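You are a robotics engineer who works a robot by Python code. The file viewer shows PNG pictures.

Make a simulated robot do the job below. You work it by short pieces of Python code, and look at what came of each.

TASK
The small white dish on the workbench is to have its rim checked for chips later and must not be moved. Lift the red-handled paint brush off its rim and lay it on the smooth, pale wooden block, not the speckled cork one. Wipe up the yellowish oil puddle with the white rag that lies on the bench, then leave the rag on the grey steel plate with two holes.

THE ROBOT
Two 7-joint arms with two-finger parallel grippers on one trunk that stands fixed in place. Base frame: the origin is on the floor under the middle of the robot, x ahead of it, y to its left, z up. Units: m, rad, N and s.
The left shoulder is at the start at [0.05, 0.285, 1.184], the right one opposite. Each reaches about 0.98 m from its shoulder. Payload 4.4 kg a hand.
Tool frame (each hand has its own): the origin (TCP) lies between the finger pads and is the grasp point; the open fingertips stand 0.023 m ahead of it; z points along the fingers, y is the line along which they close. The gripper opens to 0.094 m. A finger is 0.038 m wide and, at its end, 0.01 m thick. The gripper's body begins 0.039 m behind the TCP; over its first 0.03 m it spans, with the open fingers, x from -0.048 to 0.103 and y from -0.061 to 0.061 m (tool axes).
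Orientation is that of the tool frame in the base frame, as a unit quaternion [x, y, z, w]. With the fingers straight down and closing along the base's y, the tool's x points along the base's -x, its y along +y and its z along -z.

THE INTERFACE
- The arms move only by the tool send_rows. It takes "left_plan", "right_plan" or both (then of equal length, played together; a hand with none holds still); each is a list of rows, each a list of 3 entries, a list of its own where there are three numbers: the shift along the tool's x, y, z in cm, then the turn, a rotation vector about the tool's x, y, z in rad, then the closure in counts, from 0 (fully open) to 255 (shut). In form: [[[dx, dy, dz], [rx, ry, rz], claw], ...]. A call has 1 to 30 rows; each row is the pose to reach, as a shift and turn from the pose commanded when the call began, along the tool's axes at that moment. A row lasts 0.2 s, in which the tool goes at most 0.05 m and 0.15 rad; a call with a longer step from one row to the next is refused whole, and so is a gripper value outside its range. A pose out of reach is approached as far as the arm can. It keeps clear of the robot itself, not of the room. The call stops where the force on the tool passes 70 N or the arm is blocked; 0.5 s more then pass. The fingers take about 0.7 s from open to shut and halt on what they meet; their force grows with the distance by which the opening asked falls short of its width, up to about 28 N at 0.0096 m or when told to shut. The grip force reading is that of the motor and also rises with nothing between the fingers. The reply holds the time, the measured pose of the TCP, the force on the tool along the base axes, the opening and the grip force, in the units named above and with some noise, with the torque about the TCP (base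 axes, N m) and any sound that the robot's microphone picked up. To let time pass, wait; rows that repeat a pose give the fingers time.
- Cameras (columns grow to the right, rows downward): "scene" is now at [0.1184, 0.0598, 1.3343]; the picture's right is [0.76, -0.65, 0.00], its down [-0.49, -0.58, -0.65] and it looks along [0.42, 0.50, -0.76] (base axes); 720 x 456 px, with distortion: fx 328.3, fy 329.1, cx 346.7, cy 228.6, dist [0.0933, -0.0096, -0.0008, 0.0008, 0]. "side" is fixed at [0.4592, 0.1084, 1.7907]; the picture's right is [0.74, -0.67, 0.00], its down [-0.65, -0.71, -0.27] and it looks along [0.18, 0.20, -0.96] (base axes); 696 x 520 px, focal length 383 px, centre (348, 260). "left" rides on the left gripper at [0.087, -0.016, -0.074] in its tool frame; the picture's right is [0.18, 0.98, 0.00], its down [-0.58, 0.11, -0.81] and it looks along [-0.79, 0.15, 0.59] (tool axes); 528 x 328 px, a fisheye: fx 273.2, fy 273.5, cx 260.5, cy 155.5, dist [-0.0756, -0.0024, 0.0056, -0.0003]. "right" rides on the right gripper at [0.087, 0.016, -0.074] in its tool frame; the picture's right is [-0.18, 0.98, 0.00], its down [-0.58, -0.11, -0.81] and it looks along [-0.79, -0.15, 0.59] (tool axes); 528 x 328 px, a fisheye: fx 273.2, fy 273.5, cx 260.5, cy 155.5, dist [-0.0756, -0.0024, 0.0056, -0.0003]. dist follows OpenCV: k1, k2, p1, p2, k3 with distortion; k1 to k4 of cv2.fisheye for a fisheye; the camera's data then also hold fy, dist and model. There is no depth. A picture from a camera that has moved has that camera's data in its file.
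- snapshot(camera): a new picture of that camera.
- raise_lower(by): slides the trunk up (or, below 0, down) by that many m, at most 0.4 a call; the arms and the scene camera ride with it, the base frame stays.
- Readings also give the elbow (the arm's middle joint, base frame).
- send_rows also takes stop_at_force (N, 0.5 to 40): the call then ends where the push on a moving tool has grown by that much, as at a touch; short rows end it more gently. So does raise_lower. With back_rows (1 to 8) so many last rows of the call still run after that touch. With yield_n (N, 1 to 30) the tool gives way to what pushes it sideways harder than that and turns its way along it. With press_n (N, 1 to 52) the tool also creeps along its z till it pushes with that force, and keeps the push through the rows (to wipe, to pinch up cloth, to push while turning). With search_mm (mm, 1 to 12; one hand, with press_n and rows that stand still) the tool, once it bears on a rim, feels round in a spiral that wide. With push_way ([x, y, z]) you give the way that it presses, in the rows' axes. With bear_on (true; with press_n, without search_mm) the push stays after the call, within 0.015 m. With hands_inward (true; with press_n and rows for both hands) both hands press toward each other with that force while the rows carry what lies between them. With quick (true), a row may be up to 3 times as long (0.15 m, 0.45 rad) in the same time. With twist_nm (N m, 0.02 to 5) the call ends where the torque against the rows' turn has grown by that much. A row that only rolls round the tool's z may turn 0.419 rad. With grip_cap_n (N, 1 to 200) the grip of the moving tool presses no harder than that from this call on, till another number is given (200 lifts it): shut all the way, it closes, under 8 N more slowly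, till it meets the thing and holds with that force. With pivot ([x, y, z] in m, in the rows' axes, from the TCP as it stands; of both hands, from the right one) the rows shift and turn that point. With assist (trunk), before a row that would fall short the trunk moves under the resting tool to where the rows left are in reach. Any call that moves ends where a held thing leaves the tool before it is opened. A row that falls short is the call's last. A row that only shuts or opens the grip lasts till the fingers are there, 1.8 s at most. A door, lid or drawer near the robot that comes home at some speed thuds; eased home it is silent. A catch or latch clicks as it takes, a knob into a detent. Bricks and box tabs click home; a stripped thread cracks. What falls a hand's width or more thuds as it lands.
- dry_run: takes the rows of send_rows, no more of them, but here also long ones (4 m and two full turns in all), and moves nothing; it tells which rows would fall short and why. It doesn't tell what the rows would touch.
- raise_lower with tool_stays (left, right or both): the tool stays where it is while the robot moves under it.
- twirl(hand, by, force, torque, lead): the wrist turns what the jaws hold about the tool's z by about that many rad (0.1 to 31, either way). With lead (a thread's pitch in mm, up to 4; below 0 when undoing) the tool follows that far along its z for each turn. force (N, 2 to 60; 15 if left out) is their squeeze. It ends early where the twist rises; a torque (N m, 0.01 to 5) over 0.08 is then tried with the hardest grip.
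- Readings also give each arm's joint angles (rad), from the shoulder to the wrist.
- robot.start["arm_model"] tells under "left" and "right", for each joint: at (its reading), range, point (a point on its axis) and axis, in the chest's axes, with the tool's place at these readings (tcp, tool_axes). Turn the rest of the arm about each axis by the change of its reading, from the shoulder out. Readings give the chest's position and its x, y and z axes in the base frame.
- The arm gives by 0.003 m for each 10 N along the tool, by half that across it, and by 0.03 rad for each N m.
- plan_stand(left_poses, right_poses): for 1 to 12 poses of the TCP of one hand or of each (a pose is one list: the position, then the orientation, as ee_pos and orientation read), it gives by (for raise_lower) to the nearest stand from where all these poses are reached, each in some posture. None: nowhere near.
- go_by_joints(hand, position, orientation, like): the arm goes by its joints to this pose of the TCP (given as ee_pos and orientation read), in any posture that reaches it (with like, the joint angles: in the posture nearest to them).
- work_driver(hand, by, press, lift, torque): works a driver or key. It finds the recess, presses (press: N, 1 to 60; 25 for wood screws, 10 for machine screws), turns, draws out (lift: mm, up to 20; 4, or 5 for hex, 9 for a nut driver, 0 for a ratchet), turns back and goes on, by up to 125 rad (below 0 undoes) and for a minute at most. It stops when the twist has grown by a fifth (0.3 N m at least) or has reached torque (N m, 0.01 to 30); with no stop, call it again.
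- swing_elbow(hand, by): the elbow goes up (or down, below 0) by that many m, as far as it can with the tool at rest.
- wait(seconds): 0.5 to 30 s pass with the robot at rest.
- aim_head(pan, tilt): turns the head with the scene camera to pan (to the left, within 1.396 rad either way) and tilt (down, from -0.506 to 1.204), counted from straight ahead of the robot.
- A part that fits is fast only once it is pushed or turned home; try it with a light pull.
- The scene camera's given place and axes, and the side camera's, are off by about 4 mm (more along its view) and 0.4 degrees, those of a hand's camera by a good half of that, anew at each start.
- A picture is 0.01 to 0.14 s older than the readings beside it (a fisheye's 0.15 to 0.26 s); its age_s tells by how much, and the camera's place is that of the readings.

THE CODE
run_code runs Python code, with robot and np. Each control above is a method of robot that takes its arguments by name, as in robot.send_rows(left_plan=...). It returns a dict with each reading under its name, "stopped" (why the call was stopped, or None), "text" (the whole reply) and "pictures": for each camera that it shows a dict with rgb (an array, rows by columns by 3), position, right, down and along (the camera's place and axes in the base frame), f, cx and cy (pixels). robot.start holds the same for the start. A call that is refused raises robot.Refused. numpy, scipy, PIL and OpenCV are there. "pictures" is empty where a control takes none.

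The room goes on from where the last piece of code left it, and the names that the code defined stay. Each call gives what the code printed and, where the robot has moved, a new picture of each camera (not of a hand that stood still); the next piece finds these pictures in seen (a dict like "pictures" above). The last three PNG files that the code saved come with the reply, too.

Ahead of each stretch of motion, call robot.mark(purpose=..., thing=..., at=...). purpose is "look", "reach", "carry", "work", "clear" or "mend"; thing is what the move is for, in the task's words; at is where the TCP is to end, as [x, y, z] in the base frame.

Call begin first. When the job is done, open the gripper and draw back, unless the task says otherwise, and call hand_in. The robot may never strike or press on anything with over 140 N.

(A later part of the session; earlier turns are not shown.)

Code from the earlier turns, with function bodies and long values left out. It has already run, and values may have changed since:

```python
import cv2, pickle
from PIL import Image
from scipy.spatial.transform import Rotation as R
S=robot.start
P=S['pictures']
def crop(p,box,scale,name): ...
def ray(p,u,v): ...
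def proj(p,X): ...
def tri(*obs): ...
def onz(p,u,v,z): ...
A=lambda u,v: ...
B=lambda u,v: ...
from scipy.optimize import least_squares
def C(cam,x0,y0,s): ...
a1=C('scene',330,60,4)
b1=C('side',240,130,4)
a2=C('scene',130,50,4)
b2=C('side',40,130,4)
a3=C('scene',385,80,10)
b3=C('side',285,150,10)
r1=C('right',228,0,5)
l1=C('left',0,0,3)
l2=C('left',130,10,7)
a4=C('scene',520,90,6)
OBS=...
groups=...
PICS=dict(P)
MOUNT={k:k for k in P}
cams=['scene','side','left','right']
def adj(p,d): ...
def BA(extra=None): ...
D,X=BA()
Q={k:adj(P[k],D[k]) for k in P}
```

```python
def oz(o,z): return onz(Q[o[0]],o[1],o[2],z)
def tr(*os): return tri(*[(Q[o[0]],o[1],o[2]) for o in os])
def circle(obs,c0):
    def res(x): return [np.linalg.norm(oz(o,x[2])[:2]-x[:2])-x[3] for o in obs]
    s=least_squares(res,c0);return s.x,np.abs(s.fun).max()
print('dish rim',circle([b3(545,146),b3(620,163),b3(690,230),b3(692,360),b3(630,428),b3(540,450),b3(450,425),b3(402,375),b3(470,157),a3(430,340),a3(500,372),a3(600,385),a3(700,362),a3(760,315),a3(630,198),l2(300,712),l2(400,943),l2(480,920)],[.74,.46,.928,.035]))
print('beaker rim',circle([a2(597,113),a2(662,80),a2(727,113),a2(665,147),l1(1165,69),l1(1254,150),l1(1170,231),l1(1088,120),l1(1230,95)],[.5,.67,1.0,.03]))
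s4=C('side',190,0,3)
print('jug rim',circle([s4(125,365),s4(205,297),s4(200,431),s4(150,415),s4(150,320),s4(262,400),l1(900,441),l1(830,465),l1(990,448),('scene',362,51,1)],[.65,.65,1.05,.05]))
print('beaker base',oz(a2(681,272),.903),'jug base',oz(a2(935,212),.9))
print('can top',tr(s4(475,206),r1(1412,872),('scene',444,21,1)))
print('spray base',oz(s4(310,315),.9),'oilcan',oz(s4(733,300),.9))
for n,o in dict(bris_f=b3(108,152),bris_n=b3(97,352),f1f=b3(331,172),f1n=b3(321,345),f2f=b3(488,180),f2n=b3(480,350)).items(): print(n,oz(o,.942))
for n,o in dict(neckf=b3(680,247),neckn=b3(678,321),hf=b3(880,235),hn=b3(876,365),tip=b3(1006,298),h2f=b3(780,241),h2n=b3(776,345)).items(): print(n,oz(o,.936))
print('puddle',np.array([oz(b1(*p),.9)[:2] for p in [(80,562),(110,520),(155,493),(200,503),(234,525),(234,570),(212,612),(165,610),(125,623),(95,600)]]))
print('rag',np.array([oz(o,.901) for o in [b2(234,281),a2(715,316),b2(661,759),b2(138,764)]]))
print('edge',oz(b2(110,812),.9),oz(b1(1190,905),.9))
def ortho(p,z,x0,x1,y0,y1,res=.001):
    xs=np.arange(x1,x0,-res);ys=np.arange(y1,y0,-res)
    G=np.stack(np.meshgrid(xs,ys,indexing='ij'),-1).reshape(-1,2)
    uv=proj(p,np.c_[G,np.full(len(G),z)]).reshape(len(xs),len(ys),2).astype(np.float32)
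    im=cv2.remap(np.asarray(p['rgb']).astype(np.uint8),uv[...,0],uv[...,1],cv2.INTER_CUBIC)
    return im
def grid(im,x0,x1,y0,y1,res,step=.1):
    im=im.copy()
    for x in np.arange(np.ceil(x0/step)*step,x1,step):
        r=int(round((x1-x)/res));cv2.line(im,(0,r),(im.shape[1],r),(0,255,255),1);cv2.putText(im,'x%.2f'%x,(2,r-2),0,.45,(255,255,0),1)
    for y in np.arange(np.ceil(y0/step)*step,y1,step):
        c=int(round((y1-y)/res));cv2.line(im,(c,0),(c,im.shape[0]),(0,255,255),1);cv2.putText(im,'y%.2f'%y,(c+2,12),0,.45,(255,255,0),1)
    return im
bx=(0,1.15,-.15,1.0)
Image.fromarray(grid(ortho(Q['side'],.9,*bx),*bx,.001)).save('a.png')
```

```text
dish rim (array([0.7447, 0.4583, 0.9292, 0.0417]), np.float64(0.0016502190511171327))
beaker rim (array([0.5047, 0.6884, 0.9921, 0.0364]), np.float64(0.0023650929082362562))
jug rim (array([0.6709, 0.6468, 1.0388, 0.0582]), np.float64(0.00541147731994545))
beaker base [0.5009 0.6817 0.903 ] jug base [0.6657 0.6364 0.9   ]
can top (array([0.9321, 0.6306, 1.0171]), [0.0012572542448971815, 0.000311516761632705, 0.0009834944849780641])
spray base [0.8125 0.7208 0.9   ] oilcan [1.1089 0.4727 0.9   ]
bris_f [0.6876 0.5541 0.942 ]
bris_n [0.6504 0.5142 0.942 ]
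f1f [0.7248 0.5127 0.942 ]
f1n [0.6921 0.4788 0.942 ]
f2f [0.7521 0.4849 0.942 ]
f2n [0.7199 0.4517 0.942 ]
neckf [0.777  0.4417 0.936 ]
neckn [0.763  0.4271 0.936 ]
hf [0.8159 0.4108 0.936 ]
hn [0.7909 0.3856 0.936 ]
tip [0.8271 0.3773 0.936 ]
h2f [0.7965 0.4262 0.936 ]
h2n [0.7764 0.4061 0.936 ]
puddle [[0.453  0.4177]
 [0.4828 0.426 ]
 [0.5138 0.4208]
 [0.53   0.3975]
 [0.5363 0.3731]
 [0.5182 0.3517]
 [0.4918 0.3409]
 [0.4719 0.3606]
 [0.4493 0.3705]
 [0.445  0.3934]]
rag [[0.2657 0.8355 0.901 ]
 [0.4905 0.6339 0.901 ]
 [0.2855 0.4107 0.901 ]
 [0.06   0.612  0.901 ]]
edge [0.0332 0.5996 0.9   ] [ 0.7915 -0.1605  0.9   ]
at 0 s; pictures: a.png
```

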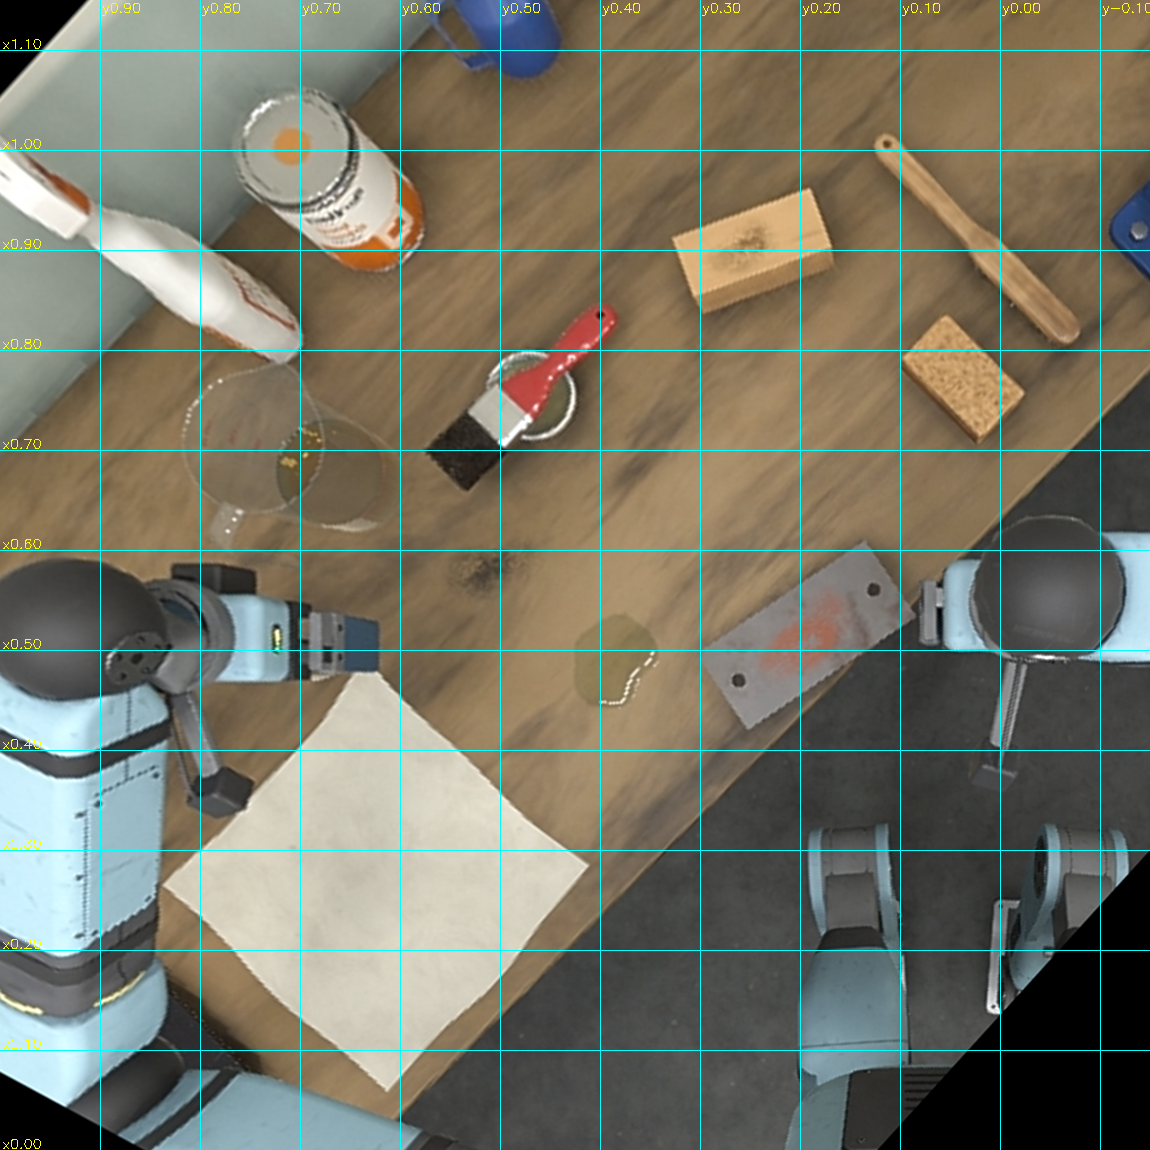

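```python
from scipy.spatial.transform import Slerp
from scipy.interpolate import CubicSpline, PchipInterpolator
def ori(yaw,tilt=0):
    a=np.radians(yaw);x=np.array([np.cos(a),np.sin(a),0]);z=np.array([0,0,-1.]);y=np.cross(z,x)
    return R.from_matrix(np.stack([x,y,z],1))*R.from_rotvec([0,np.radians(tilt),0])
cmd={'p':np.array(S['left_ee_pos']),'R':R.from_quat(S['left_orientation'])}
def rows(poses):
    out=[]
    for p,Rr,g in poses:
        out.append([[float(v) for v in cmd['R'].inv().apply(np.array(p)-cmd['p'])*100],[float(v) for v in (cmd['R'].inv()*Rr).as_rotvec()],int(round(g))])
    return out
dish=np.array([.7447,.4583]);ax=np.array([.709,-.705])
blk=np.mean([X[k] for k in groups['blk']],0)
bax=(X['blk_fl']+X['blk_nl']-X['blk_fr']-X['blk_nr'])[:2];bax/=np.linalg.norm(bax);print(blk,bax,np.degrees(np.arctan2(bax[1],bax[0])))
g=np.r_[dish+.08*ax,.947]
for t in (0,10,20):
    for nm,pl,yaw in (('turn155',np.r_[blk[:2]+.095*bax,.957],290.2),('turn-25',np.r_[blk[:2]-.095*bax,.957],110.2)):
        ps=[(g+[0,0,.07],ori(135.2,t),80),(g,ori(135.2,t),80),(g+[0,0,.07],ori(135.2,t),80),((g+pl)/2+[0,0,.07],ori((135.2+yaw)/2,t),80),(pl+[0,0,.05],ori(yaw,t),80),(pl,ori(yaw,t),80)]
        r=robot.dry_run(left_plan=rows(ps));print(t,nm,r['text'])
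```

```text
[0.8888 0.2423 0.9391] [-0.3425  0.9395] 110.02841236996389
0 turn155 every row is in reach
0 turn-25 left hand would fall short: row 5, 6 (row 5: joint 4 at its end (1 is at the shoulder); short by 0.113 m and 0.175 rad; no clear posture reaches the last pose from here; with assist the robot looks for a place from which the rows are in reach)
10 turn155 every row is in reach
10 turn-25 left hand would fall short: row 4, 5, 6 (row 4: the arm is stretched; short by 0.009 m and 0.017 rad; no clear posture reaches the last pose from here; with assist the robot looks for a place from which the rows are in reach)
20 turn155 left hand would fall short: row 4, 5 (row 4: the arm is stretched; short by 0.024 m and 0.663 rad; another posture of the arm reaches the last pose; with assist the robot looks for a place from which the rows are in reach)
20 turn-25 left hand would fall short: row 4, 5, 6 (row 4: the arm is stretched; short by 0.053 m and 0.087 rad; no clear posture reaches the last pose from here; with assist the robot looks for a place from which the rows are in reach)
at 0 s; pictures: scene, side
```

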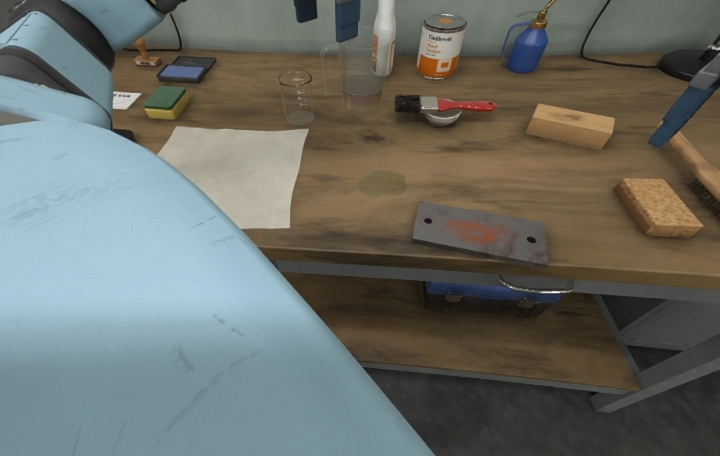

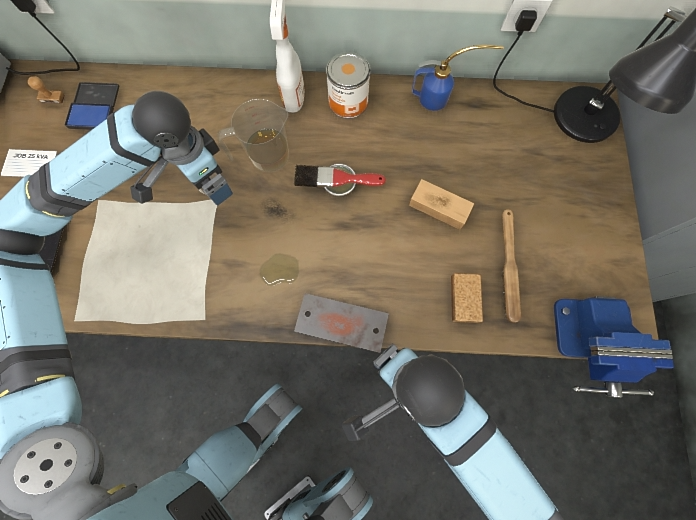

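```python
cmd.update(yaw=180.,g=0)
def path(wps,vmax=.04,wmax=.13,n=None,ease=True):
    # wps: (x,y,z,yaw,g); flowing curve from the commanded pose
    W=np.array([list(cmd['p'])+[cmd['yaw'],cmd['g']]]+[list(w) for w in wps],float)
    def cost(W): 
        d=np.diff(W,axis=0);return np.maximum(np.maximum(np.linalg.norm(d[:,:3],axis=1)/vmax,np.abs(np.radians(d[:,3]))/wmax),1e-6)
    t=np.r_[0,np.cumsum(cost(W))];f=PchipInterpolator(t,W)
    tt=np.linspace(0,t[-1],600);c=np.r_[0,np.cumsum(cost(f(tt)))]
    if n is None: n=int(np.ceil(c[-1]+(2 if ease else 0)))
    v=np.minimum(1,np.minimum(np.arange(1,n+1),np.arange(n,0,-1))/3.) if ease else np.ones(n)
    s=np.cumsum(v)/v.sum()*c[-1]
    return f(np.interp(s,c,tt))
def show(r):
    print('stopped:',r['stopped']);print('\n'.join(l for l in r['text'].split('\n') if not l.startswith(('right_','head','chest axes'))))
def go(W,dry=False,**kw):
    rw=rows([(w[:3],ori(w[3]),w[4]) for w in W])
    if dry: print(len(rw),robot.dry_run(left_plan=rw)['text']);return
    r=robot.send_rows(left_plan=rw,**kw);show(r)
    w=W[-1];cmd.update(p=np.array(w[:3],float),R=ori(w[3]),yaw=w[3],g=w[4])
    if r['stopped'] or 'press_n' in kw: cmd['p']=np.array(r['left_ee_pos'])
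    return r
g=np.r_[dish+.081*ax,.948]
robot.mark(purpose='reach',thing='red-handled paint brush',at=[float(v) for v in g])
W=path([(.68,.45,1.11,150,50),(g[0],g[1],1.015,135.2,85)])
print(len(W));r=go(W)
```

```text
12
stopped: None
t: 3.0
left_ee_pos: [0.803, 0.3992, 1.0158]
left_orientation: [0.382, 0.924, 0.0, -0.001]
left_ft_force: [0.4, 0.1, 0.1]
left_wrist_torque: [-0.04, 0.02, -0.03]
left_finger_gap: 0.064
left_finger_force: 0.0
left_joint angles: [1.428, 0.552, -1.243, 0.864, 1.311, -1.684, -0.504]
left_elbow: [0.4135, 0.4894, 1.1388]
left joints allow a turn about the tool's z of: [2.443, -3.491]
trunk travel left (down, up): [-0.263, 0.3]
chest position: [-0.0002, 0.0007, 1.1837]
at 3 s; pictures: scene, left, side
```

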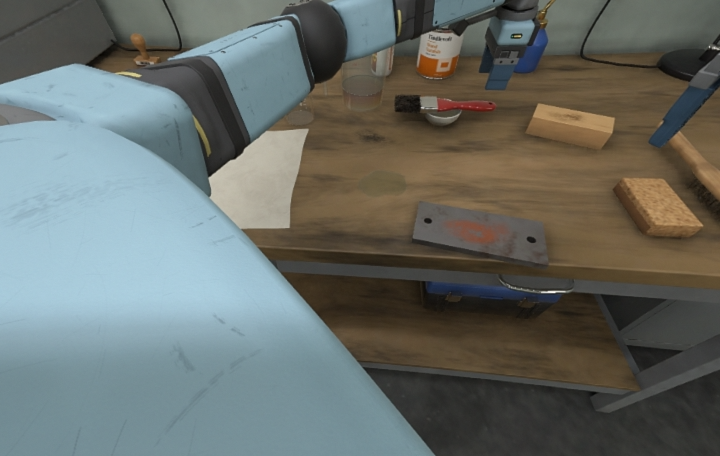

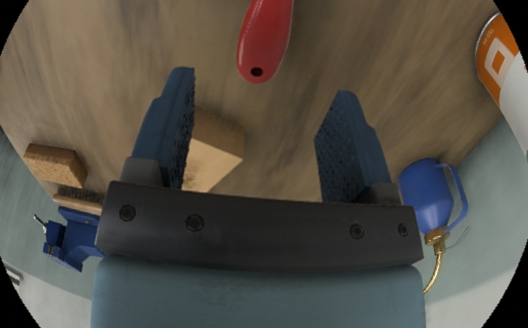

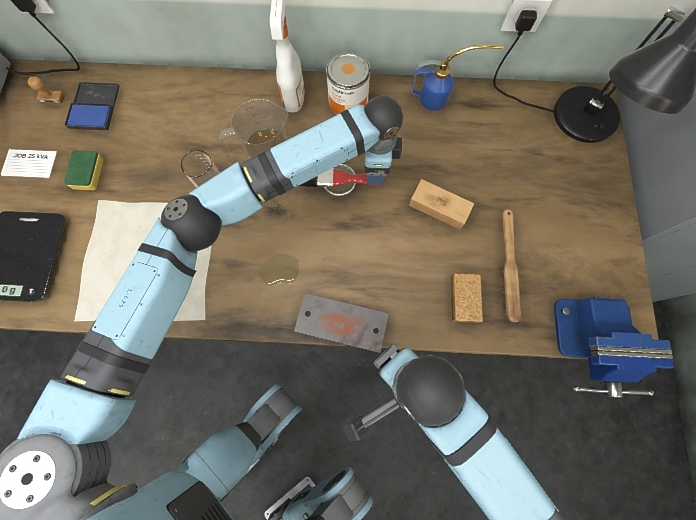

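```python
L1=seen['left'];SC1=seen['scene']
crop(L1,(160,0,380,200),5,'a.png')
q=adj(L1,D['left'])
print(proj(q,X['brushhole']),proj(q,X['blk_fl']),proj(q,X['blk_nl']))
bx=(.74,.87,.33,.46)
im=grid(ortho(q,.937,*bx,res=.0002),*bx,.0002,.02)
cv2.circle(im,(int((.46-g[1])/.0002),int((.87-g[0])/.0002)),4,(0,255,0),-1)
Image.fromarray(im).save('b.png')
crop(SC1,(380,0,560,140),6,'c.png')
print(g,[robot.snapshot(camera='left').get('left_ee_pos') for i in range(2)])
```

```text
[[259.1092  74.4733]] [[243.7368 159.5337]] [[187.9028 136.1087]]
[0.8021 0.4012 0.948 ] [None, None]
at 3 s; pictures: a.png, b.png, c.png
```

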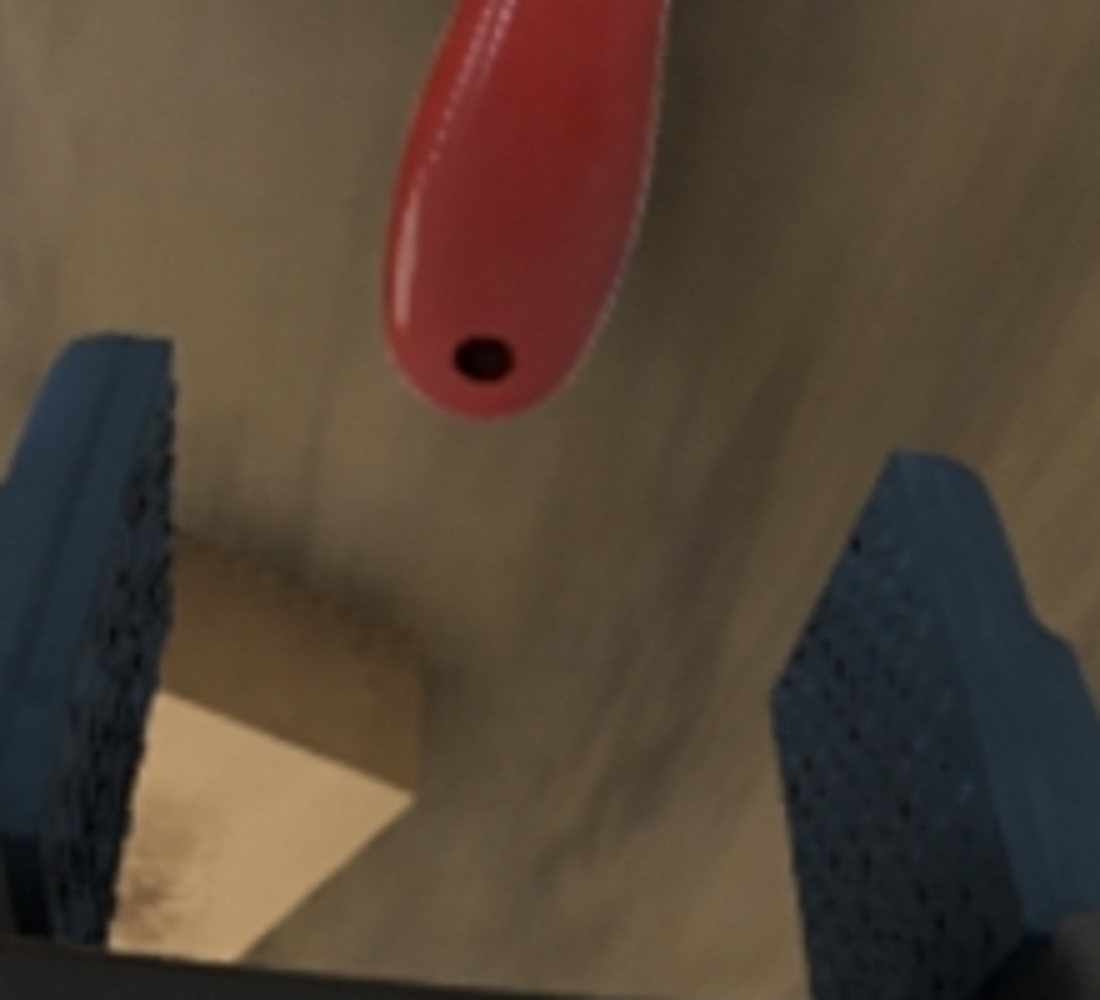

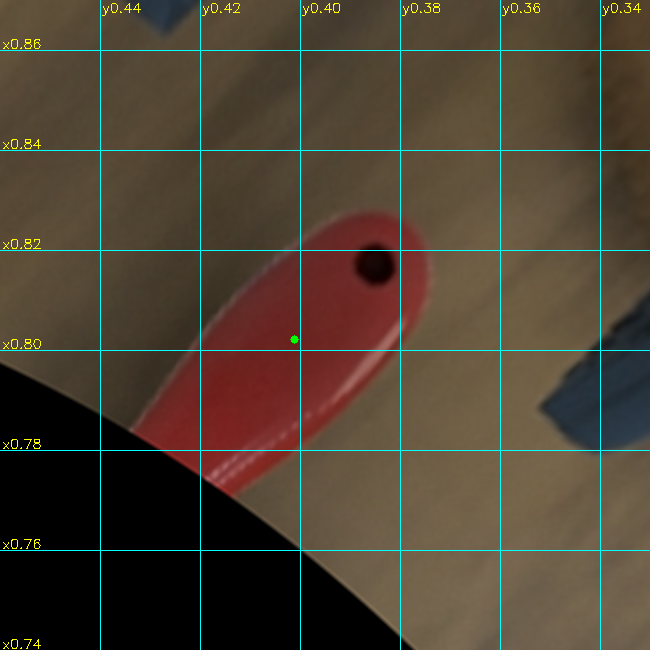

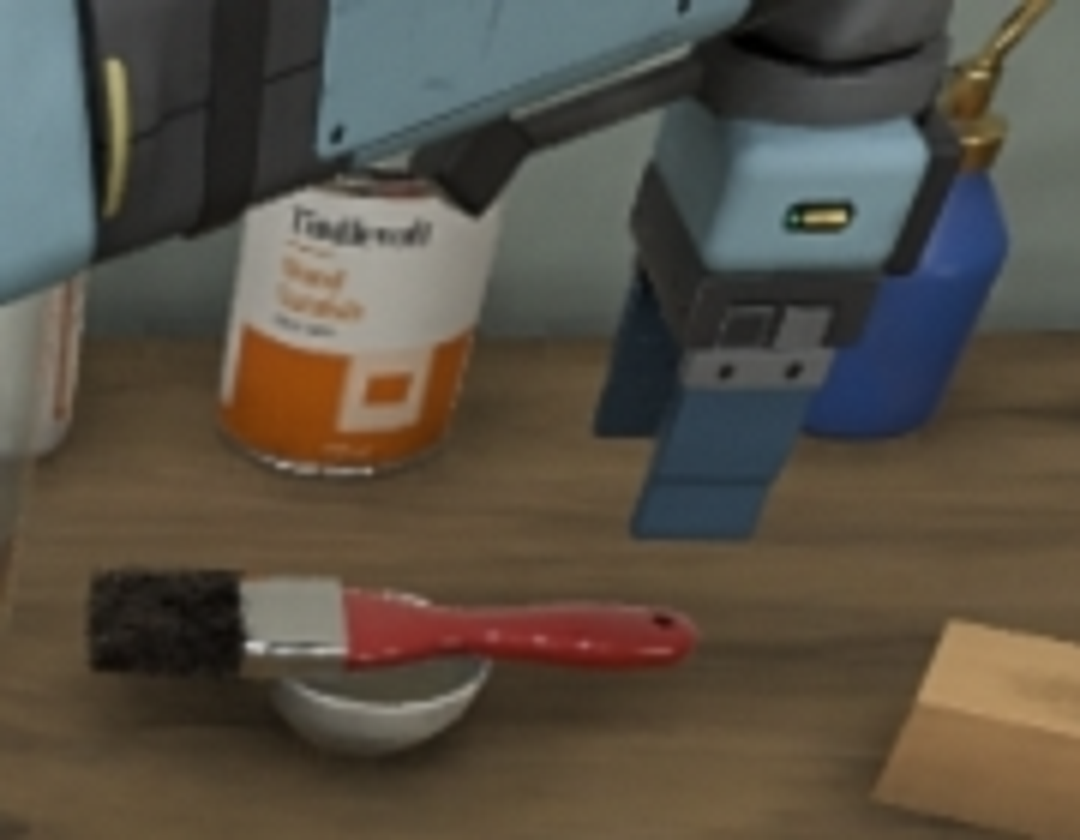

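```python
PICS['L1']=L1;MOUNT['L1']='left'
l3=C('L1',160,0,5)
OBS['brushhole'].append(l3(484,359));OBS['blk_fl'].append(l3(415,798))
D,X=BA();Q={k:adj(p,D[MOUNT[k]]) for k,p in PICS.items()}
Rm=R.from_quat(r['left_orientation']);pm=np.array(r['left_ee_pos'])
print('cam in tool',Rm.inv().apply(L1['position']-pm),Rm.inv().apply(L1['position']-cmd['p']), R.from_quat(S['left_orientation']).inv().apply(P['left']['position']-S['left_ee_pos']))
for t,o in (((.019,-.032,.023),l3(171,341)),((.019,.032,.023),l3(893,451)),((-.019,.032,.023),l3(770,693))):
    print(proj(Q['L1'],pm+Rm.apply(t)),proj(L1,pm+Rm.apply(t)),o[1:3])
sc=C('scene',380,0,6)
for t,o in (((.019,-.042,.023),sc(634,539)),((-.019,-.042,.023),sc(752,541))):
    print(proj(Q['scene'],pm+Rm.apply(t)),o[1:3])
nrm=np.array([.705,.709])
for o in [l3(458,3),l3(420,90),l3(392,190),l3(381,290),l3(668,3),l3(660,120),l3(640,230),l3(600,330),l3(475,418)]:
    d=oz(o,.936)[:2]-dish;print('s',round(d@ax,4),'n',round(d@nrm,4))
print('tcp',(pm[:2]-dish)@ax,(pm[:2]-dish)@nrm)
```

```text
res ferr_fl scene [ 0.0923 -0.7196]
res stain left [-0.5941  1.8385]
hole1 [0.4688 0.2608 0.9115] [0.0015 0.0013 0.0022]
hole2 [0.5579 0.1277 0.9119] [0.0014 0.0012 0.0021]
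plate_fl [0.4946 0.3005 0.9115] [0.0015 0.0013 0.0022]
plate_fr [0.6073 0.136  0.9112] [0.0015 0.0012 0.0021]
plate_nl [0.4202 0.2514 0.9109] [0.0014 0.0013 0.0022]
plate_nr [0.5323 0.087  0.9115] [0.0015 0.0013 0.0022]
blk_fl [0.8895 0.319  0.9409] [0.002  0.0013 0.002 ]
blk_fr [0.9375 0.1883 0.9408] [0.0024 0.0014 0.0021]
blk_nl [0.8343 0.2992 0.9404] [0.0021 0.0013 0.0021]
blk_nr [0.8817 0.1683 0.9408] [0.0022 0.0014 0.0021]
blk_nl_b [0.8342 0.2979 0.9017] [0.0023 0.0014 0.0023]
blk_nr_b [0.8837 0.1678 0.9017] [0.0024 0.0014 0.0023]
brushhole [0.8143 0.3876 0.9428] [0.0017 0.0012 0.0021]
ferr_fl [0.722  0.5111 0.947 ] [0.0024 0.0017 0.0025]
ferr_fr [0.7481 0.483  0.9453] [0.0025 0.0017 0.0026]
cork_fr [0.8242 0.0582 0.9282] [0.003  0.0016 0.0028]
cork_nr [ 0.7457 -0.0173  0.9296] [0.0027 0.0017 0.0028]
rag_fl [0.2639 0.8352 0.9017] [0.0022 0.0033 0.0024]
rag_nr [0.2845 0.411  0.9017] [0.0017 0.0017 0.0023]
stain [0.5761 0.5133 0.9016] [0.0023 0.0022 0.0024]
{'scene': array([ 0.0001,  0.0024,  0.0022,  0.0013, -0.0044,  0.0057]), 'side': array([-0.0009,  0.0011,  0.001 , -0.0032, -0.0023, -0.0027]), 'left': array([ 0.0007, -0.0006, -0.0007,  0.0029, -0.0022,  0.0016]), 'right': array([ 0.0019,  0.0014, -0.0002, -0.0011,  0.002 ,  0.0008])} 17.35156393920806
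cam in tool [ 0.0874 -0.0176 -0.074 ] [ 0.0854 -0.0184 -0.0748] [ 0.0875 -0.0174 -0.0736]
[[197.2277  65.2799]] [[198.0759  62.5404]] (193.8, 67.8)
[[336.7384  86.4711]] [[337.9857  84.3321]] (338.2, 89.8)
[[311.7494 137.6674]] [[312.6086 135.8031]] (313.6, 138.2)
[[484.4001  89.9475]] (485.25, 89.41666666666667)
[[504.1609  89.9779]] (504.9166666666667, 89.75)
s 0.0509 n -0.0128
s 0.0637 n -0.0153
s 0.0788 n -0.0166
s 0.0947 n -0.0159
s 0.0459 n 0.0112
s 0.0623 n 0.0141
s 0.079 n 0.0156
s 0.096 n 0.0142
s 0.1146 n 0.0002
tcp 0.0830002 -0.0008003999999999748
at 3 s; pictures: none, as the robot has not moved
```

```python
g=np.r_[dish+.079*ax-.0003*nrm,.950]
robot.mark(purpose='reach',thing='red-handled paint brush',at=[float(v) for v in g])
W=list(path([(*g,135.2,110)],vmax=.02))
W+=[np.r_[g,135.2,c] for c in (135,155,172,200,255)]
r=go(W)
```

```text
stopped: None
t: 6.1
left_ee_pos: [0.7999, 0.4006, 0.9503]
left_orientation: [0.382, 0.924, 0.0, -0.001]
left_ft_force: [-0.7, 0.4, -1.0]
left_mean force: [-0.27, -0.23, 0.24]
left_wrist_torque: [-0.01, -0.01, 0.0]
left_finger_gap: 0.0303
left_finger_force: 27.1
left_joint angles: [1.339, 0.55, -1.236, 0.857, 1.281, -1.602, -0.511]
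left_elbow: [0.4116, 0.4897, 1.1047]
left joints allow a turn about the tool's z of: [2.443, -3.491]
trunk travel left (down, up): [-0.263, 0.3]
chest position: [0.0, 0.0006, 1.1837]
at 6 s; pictures: scene, left, side
```

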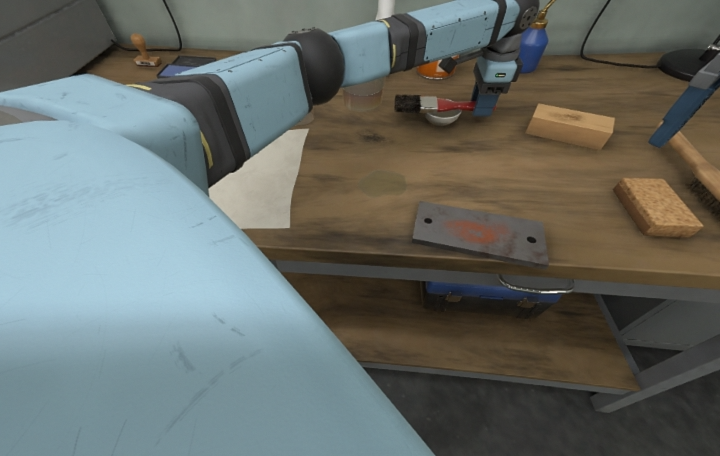

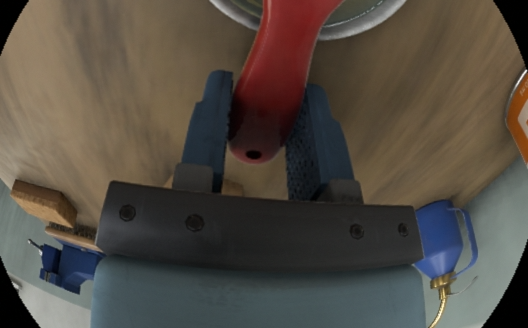

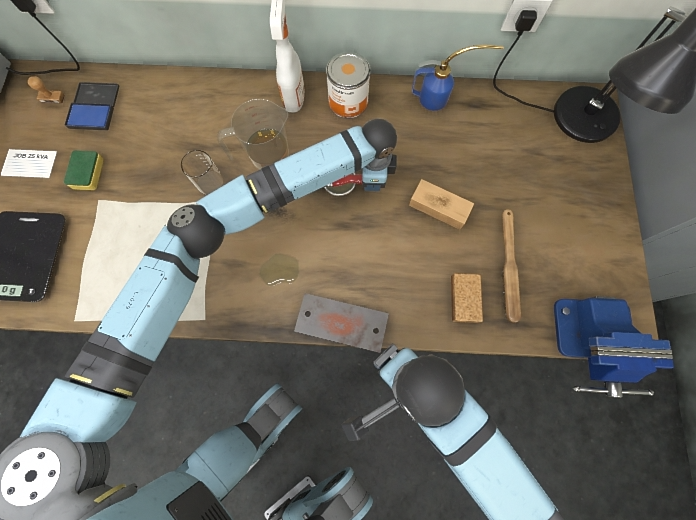

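```python
L2=seen['left']
blk=np.mean([X[k] for k in groups['blk']],0)
pl=np.r_[blk[:2]+.095*bax,.960];print(blk,pl)
robot.mark(purpose='carry',thing='red-handled paint brush',at=[float(v) for v in pl])
r=go([np.r_[g+[0,0,dz],135.2,255] for dz in (.004,.012,.026,.044,.06)])
crop(robot.snapshot(camera='scene')['pictures']['scene'],(380,20,560,140),6,'c.png')
```

```text
[0.8858 0.2437 0.9407] [0.8532 0.333  0.96  ]
stopped: None
t: 7.6
left_ee_pos: [0.7998, 0.4006, 1.0106]
left_orientation: [0.381, 0.925, 0.0, 0.0]
left_ft_force: [0.1, -0.1, -0.9]
left_wrist_torque: [-0.05, -0.03, 0.01]
left_finger_gap: 0.0303
left_finger_force: 27.3
left_joint angles: [1.417, 0.564, -1.236, 0.883, 1.309, -1.681, -0.497]
left_elbow: [0.414, 0.4932, 1.1336]
left joints allow a turn about the tool's z of: [2.443, -3.491]
trunk travel left (down, up): [-0.263, 0.3]
chest position: [0.0, 0.0007, 1.1836]
at 8 s; pictures: scene, left, side, c.png
```

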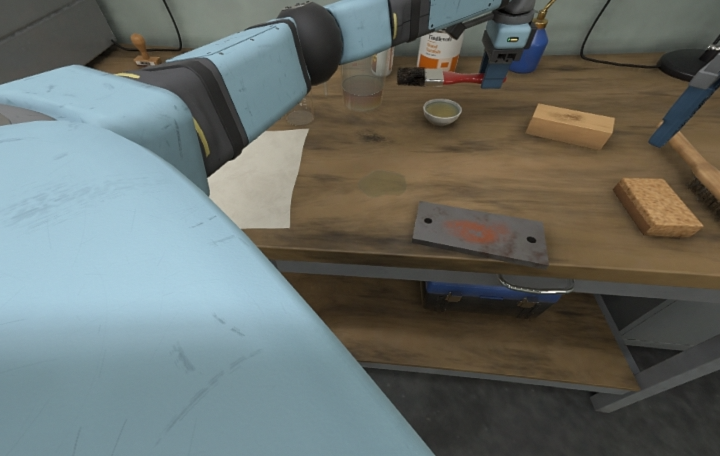

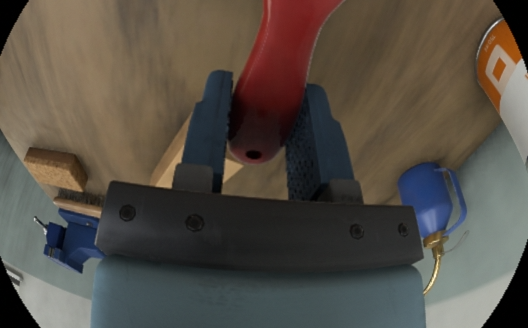

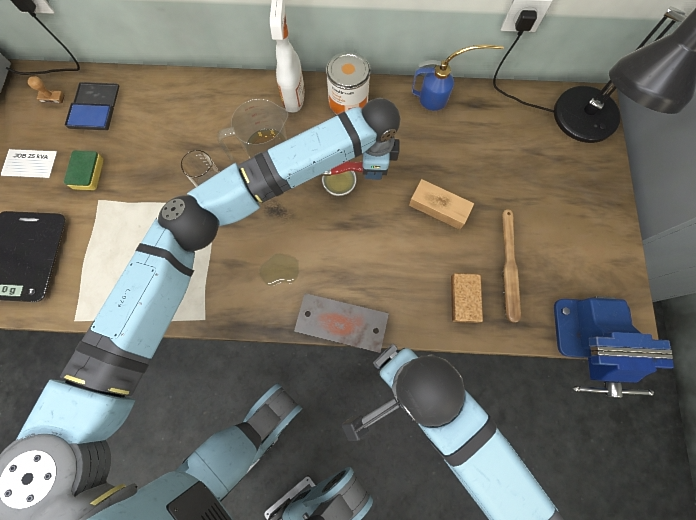

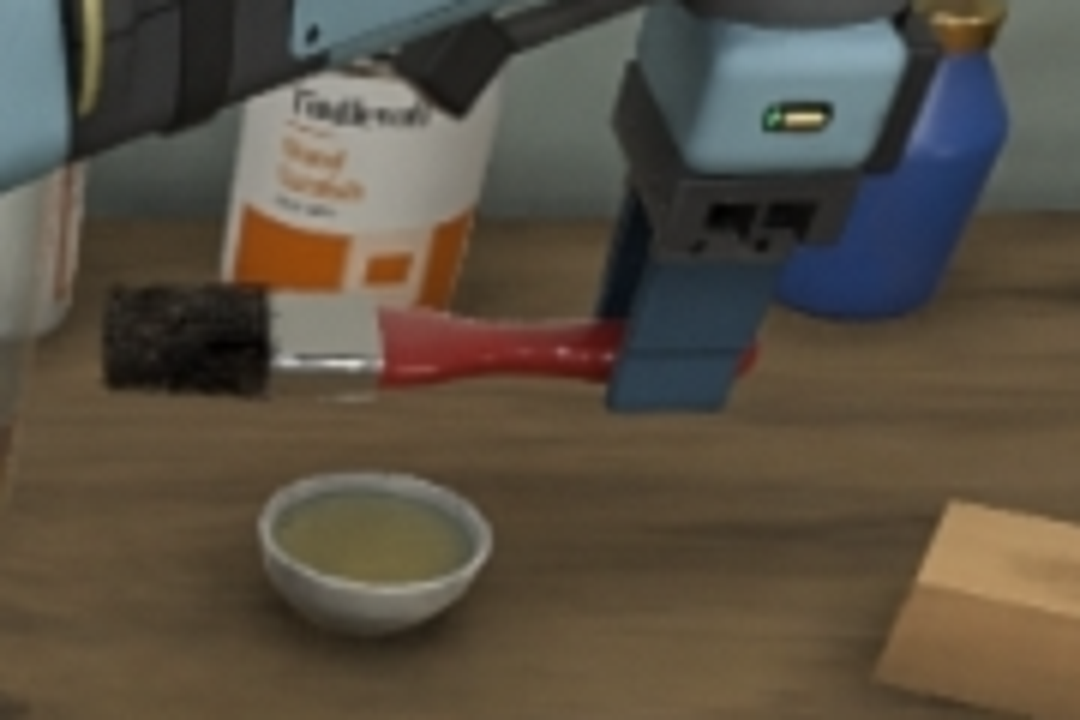

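```python
W=path([(.835,.355,1.012,235,255),(pl[0],pl[1],.982,290,255)],wmax=.135)
go(W,dry=True)
print(np.abs(np.diff(np.radians(W[:,3]))).max())
txt=robot.dry_run(left_plan=rows([(w[:3],ori(w[3]),w[4]) for w in W]))['text']
if 'every row' in txt:
    r=go(W)
    crop(robot.snapshot(camera='scene')['pictures']['scene'],(480,50,660,170),6,'c.png')
    crop(robot.snapshot(camera='side')['pictures']['side'],(360,130,520,250),7,'b.png')
```

```text
23 every row is in reach
0.12865569914701158
stopped: None
t: 12.7
left_ee_pos: [0.8526, 0.3321, 0.9813]
left_orientation: [0.82, -0.573, 0.0, 0.001]
left_ft_force: [-0.3, -0.8, -0.1]
left_wrist_torque: [0.06, 0.03, 0.0]
left_finger_gap: 0.0303
left_finger_force: 27.4
left_joint angles: [1.419, 0.274, -1.126, 0.485, 1.147, -1.627, 2.091]
left_elbow: [0.4577, 0.3801, 1.1282]
left joints allow a turn about the tool's z of: [5.061, -0.873]
trunk travel left (down, up): [-0.263, 0.3]
chest position: [0.0, 0.0004, 1.1837]
at 13 s; pictures: scene, left, side, c.png, b.png
```

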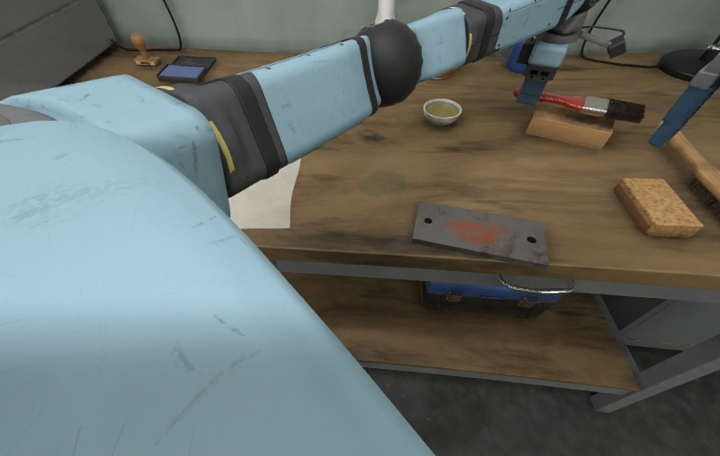

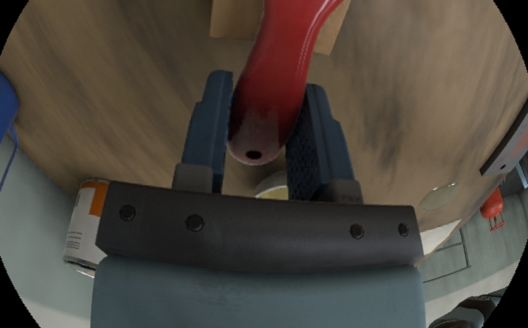

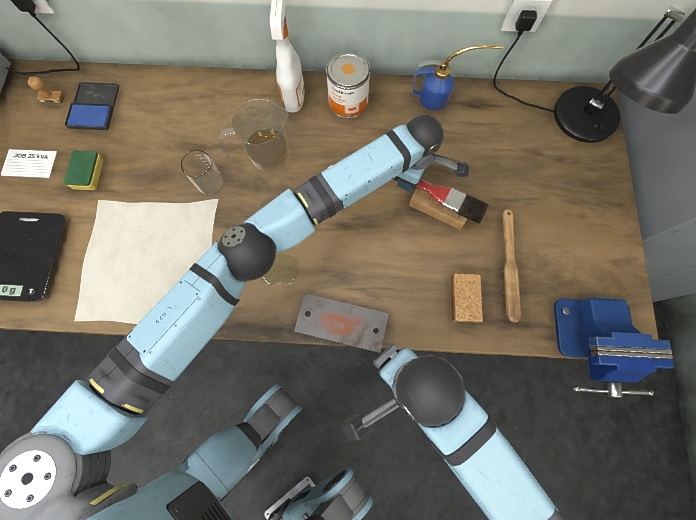

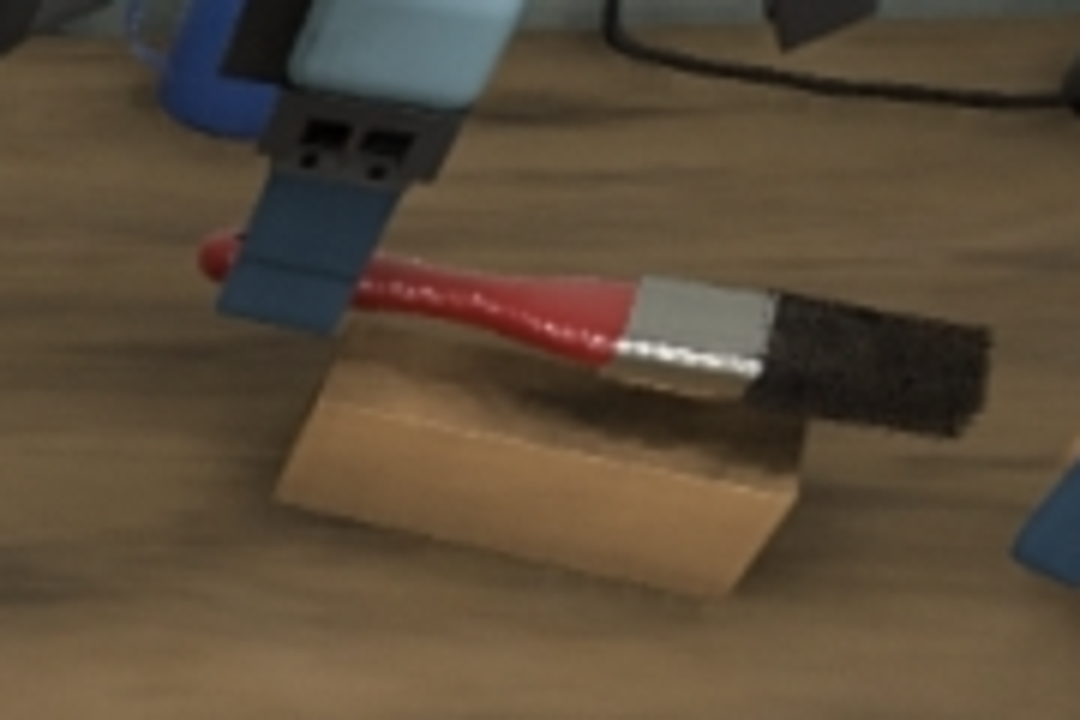

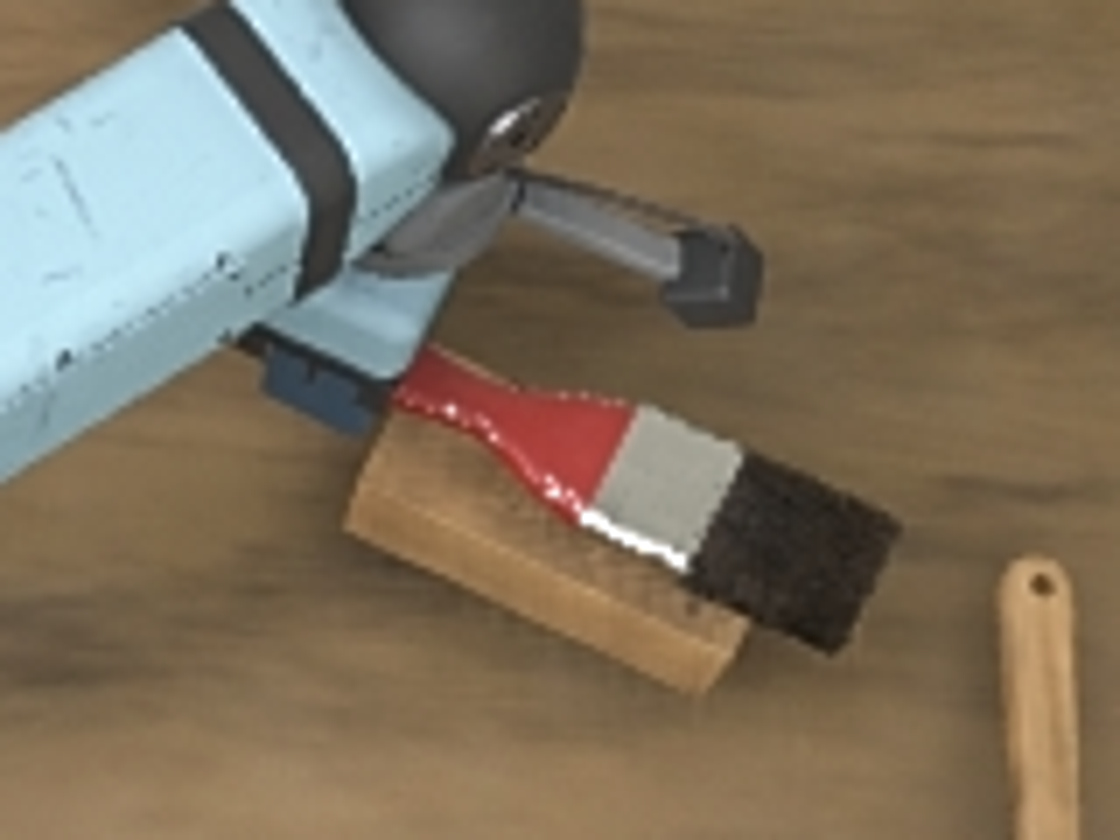

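```python
q=adj(seen['left'],D['left']);Rm=R.from_quat(r['left_orientation']);pm=np.array(r['left_ee_pos'])
cs=np.array([Rm.inv().apply(onz(q,u,v,.901)-pm) for u,v in ((209,36),(330,54))]);print(cs)
if cs[:,0].min()>.02 and abs(cs[:,1].mean())<.005:
    r=go([np.r_[pl[:2],z,290,255] for z in (.977,.972,.968,.965,.963,.9615,.960,.959,.958)],stop_at_force=2.0)
    crop(robot.snapshot(camera='scene')['pictures']['scene'],(480,50,660,170),6,'c.png')
```

```text
[[ 0.0021 -0.0337  0.0802]
 [ 0.0035  0.0467  0.0804]]
at 13 s; pictures: none, as the robot has not moved
```

```python
cs=np.array([Rm.inv().apply(onz(q,u,v,.9405)-pm) for u,v in ((209,36),(330,54))]);print(cs)
if cs[:,0].min()>.021 and abs(cs[:,1].mean())<.005:
    r=go([np.r_[pl[:2],z,290,255] for z in (.977,.972,.968,.965,.963,.9615,.960,.959,.958)],stop_at_force=2.0)
    crop(robot.snapshot(camera='scene')['pictures']['scene'],(480,50,660,170),6,'c.png')
```

```text
[[ 0.0242 -0.0293  0.0408]
 [ 0.0252  0.0305  0.0409]]
stopped: stopped in row 9 (left hand): the force on the tool changed by as much as was asked; the commanded pose now lies on the row's line, as far along as the tool got
t: 14.9
left_ee_pos: [0.8519, 0.3318, 0.9611]
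left_orientation: [0.82, -0.573, -0.001, 0.001]
left_ft_force: [0.6, -0.1, 0.5]
left_wrist_torque: [0.03, 0.02, -0.03]
left_finger_gap: 0.0303
left_finger_force: 27.5
left_joint angles: [1.395, 0.265, -1.121, 0.473, 1.136, -1.599, 2.084]
left_elbow: [0.4573, 0.3783, 1.1185]
left joints allow a turn about the tool's z of: [5.061, -0.873]
trunk travel left (down, up): [-0.263, 0.3]
chest position: [0.0, 0.0006, 1.1836]
stopped in row 9 (left hand): the force on the tool changed by as much as was asked; the commanded pose now lies on the row's line, as far along as the tool got
at 15 s; pictures: scene, left, side, c.png
```

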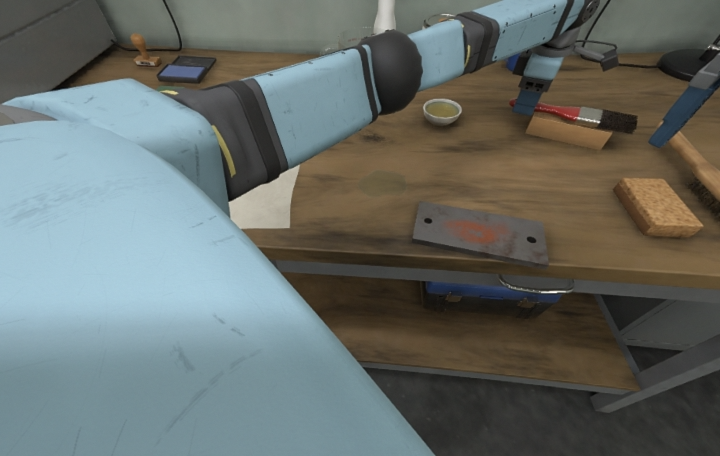

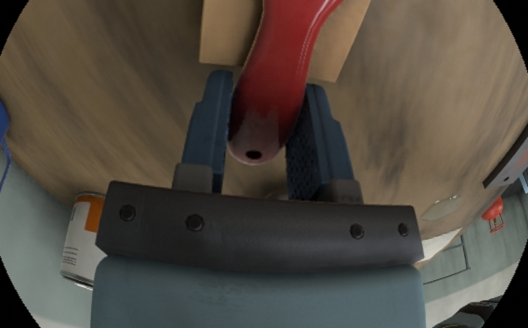

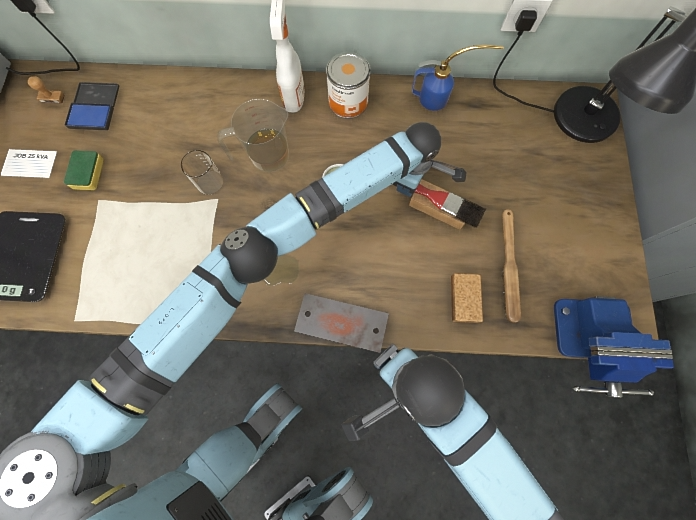

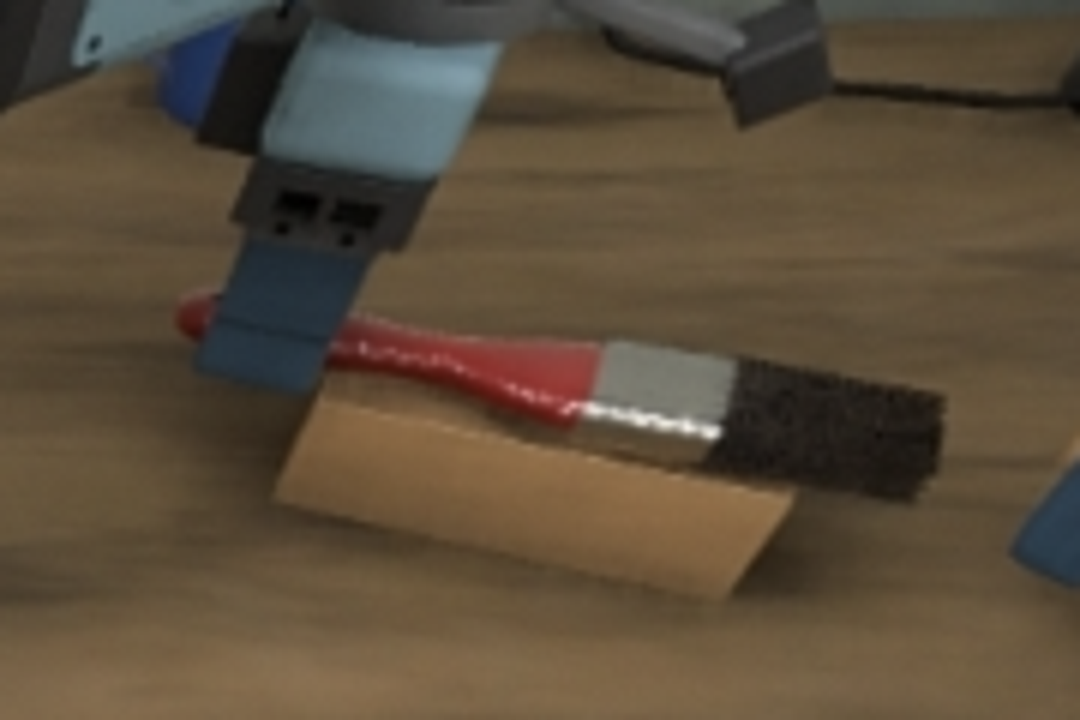

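```python
p0=cmd['p'].copy()
robot.mark(purpose='clear',thing='red-handled paint brush',at=[float(v) for v in p0+[0,0,.05]])
r=go([np.r_[p0,290,175],np.r_[p0,290,140],np.r_[p0+[0,0,.004],290,110],np.r_[p0+[0,0,.015],290,95],np.r_[p0+[0,0,.032],290,90],np.r_[p0+[-.003,0,.05],290,85]])
rag=np.array([.274,.622])
robot.mark(purpose='reach',thing='white rag',at=[.274,.622,.925])
W=path([(.76,.37,1.04,280,70),(.40,.55,1.03,240,35),(rag[0],rag[1],.95,228,30)],vmax=.042)
txt=robot.dry_run(left_plan=rows([(w[:3],ori(w[3]),w[4]) for w in W]))['text'];print(len(W),txt)
if 'every row' in txt and not r['stopped']: r=go(W)
```

```text
stopped: None
t: 16.5
left_ee_pos: [0.8506, 0.332, 1.0112]
left_orientation: [0.82, -0.573, -0.001, 0.0]
left_ft_force: [-0.7, 0.0, -0.3]
left_wrist_torque: [0.02, -0.01, 0.02]
left_finger_gap: 0.0629
left_finger_force: 0.0
left_joint angles: [1.438, 0.29, -1.098, 0.532, 1.129, -1.676, 2.11]
left_elbow: [0.4553, 0.3879, 1.1422]
left joints allow a turn about the tool's z of: [5.061, -0.873]
trunk travel left (down, up): [-0.263, 0.3]
chest position: [-0.0003, 0.0007, 1.1837]
19 every row is in reach
stopped: None
t: 20.7
left_ee_pos: [0.2737, 0.6222, 0.9488]
left_orientation: [-0.405, 0.914, 0.0, -0.001]
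left_ft_force: [0.4, -0.5, 0.7]
left_wrist_torque: [-0.04, 0.01, -0.01]
left_finger_gap: 0.0816
left_finger_force: 0.0
left_joint angles: [0.899, 2.033, -1.337, 2.192, 1.592, -1.1, 1.023]
left_elbow: [-0.0795, 0.6672, 1.2949]
left joints allow a turn about the tool's z of: [4.014, -1.92]
trunk travel left (down, up): [-0.263, 0.3]
chest position: [-0.0003, 0.0007, 1.1832]
at 21 s; pictures: scene, left, side
```

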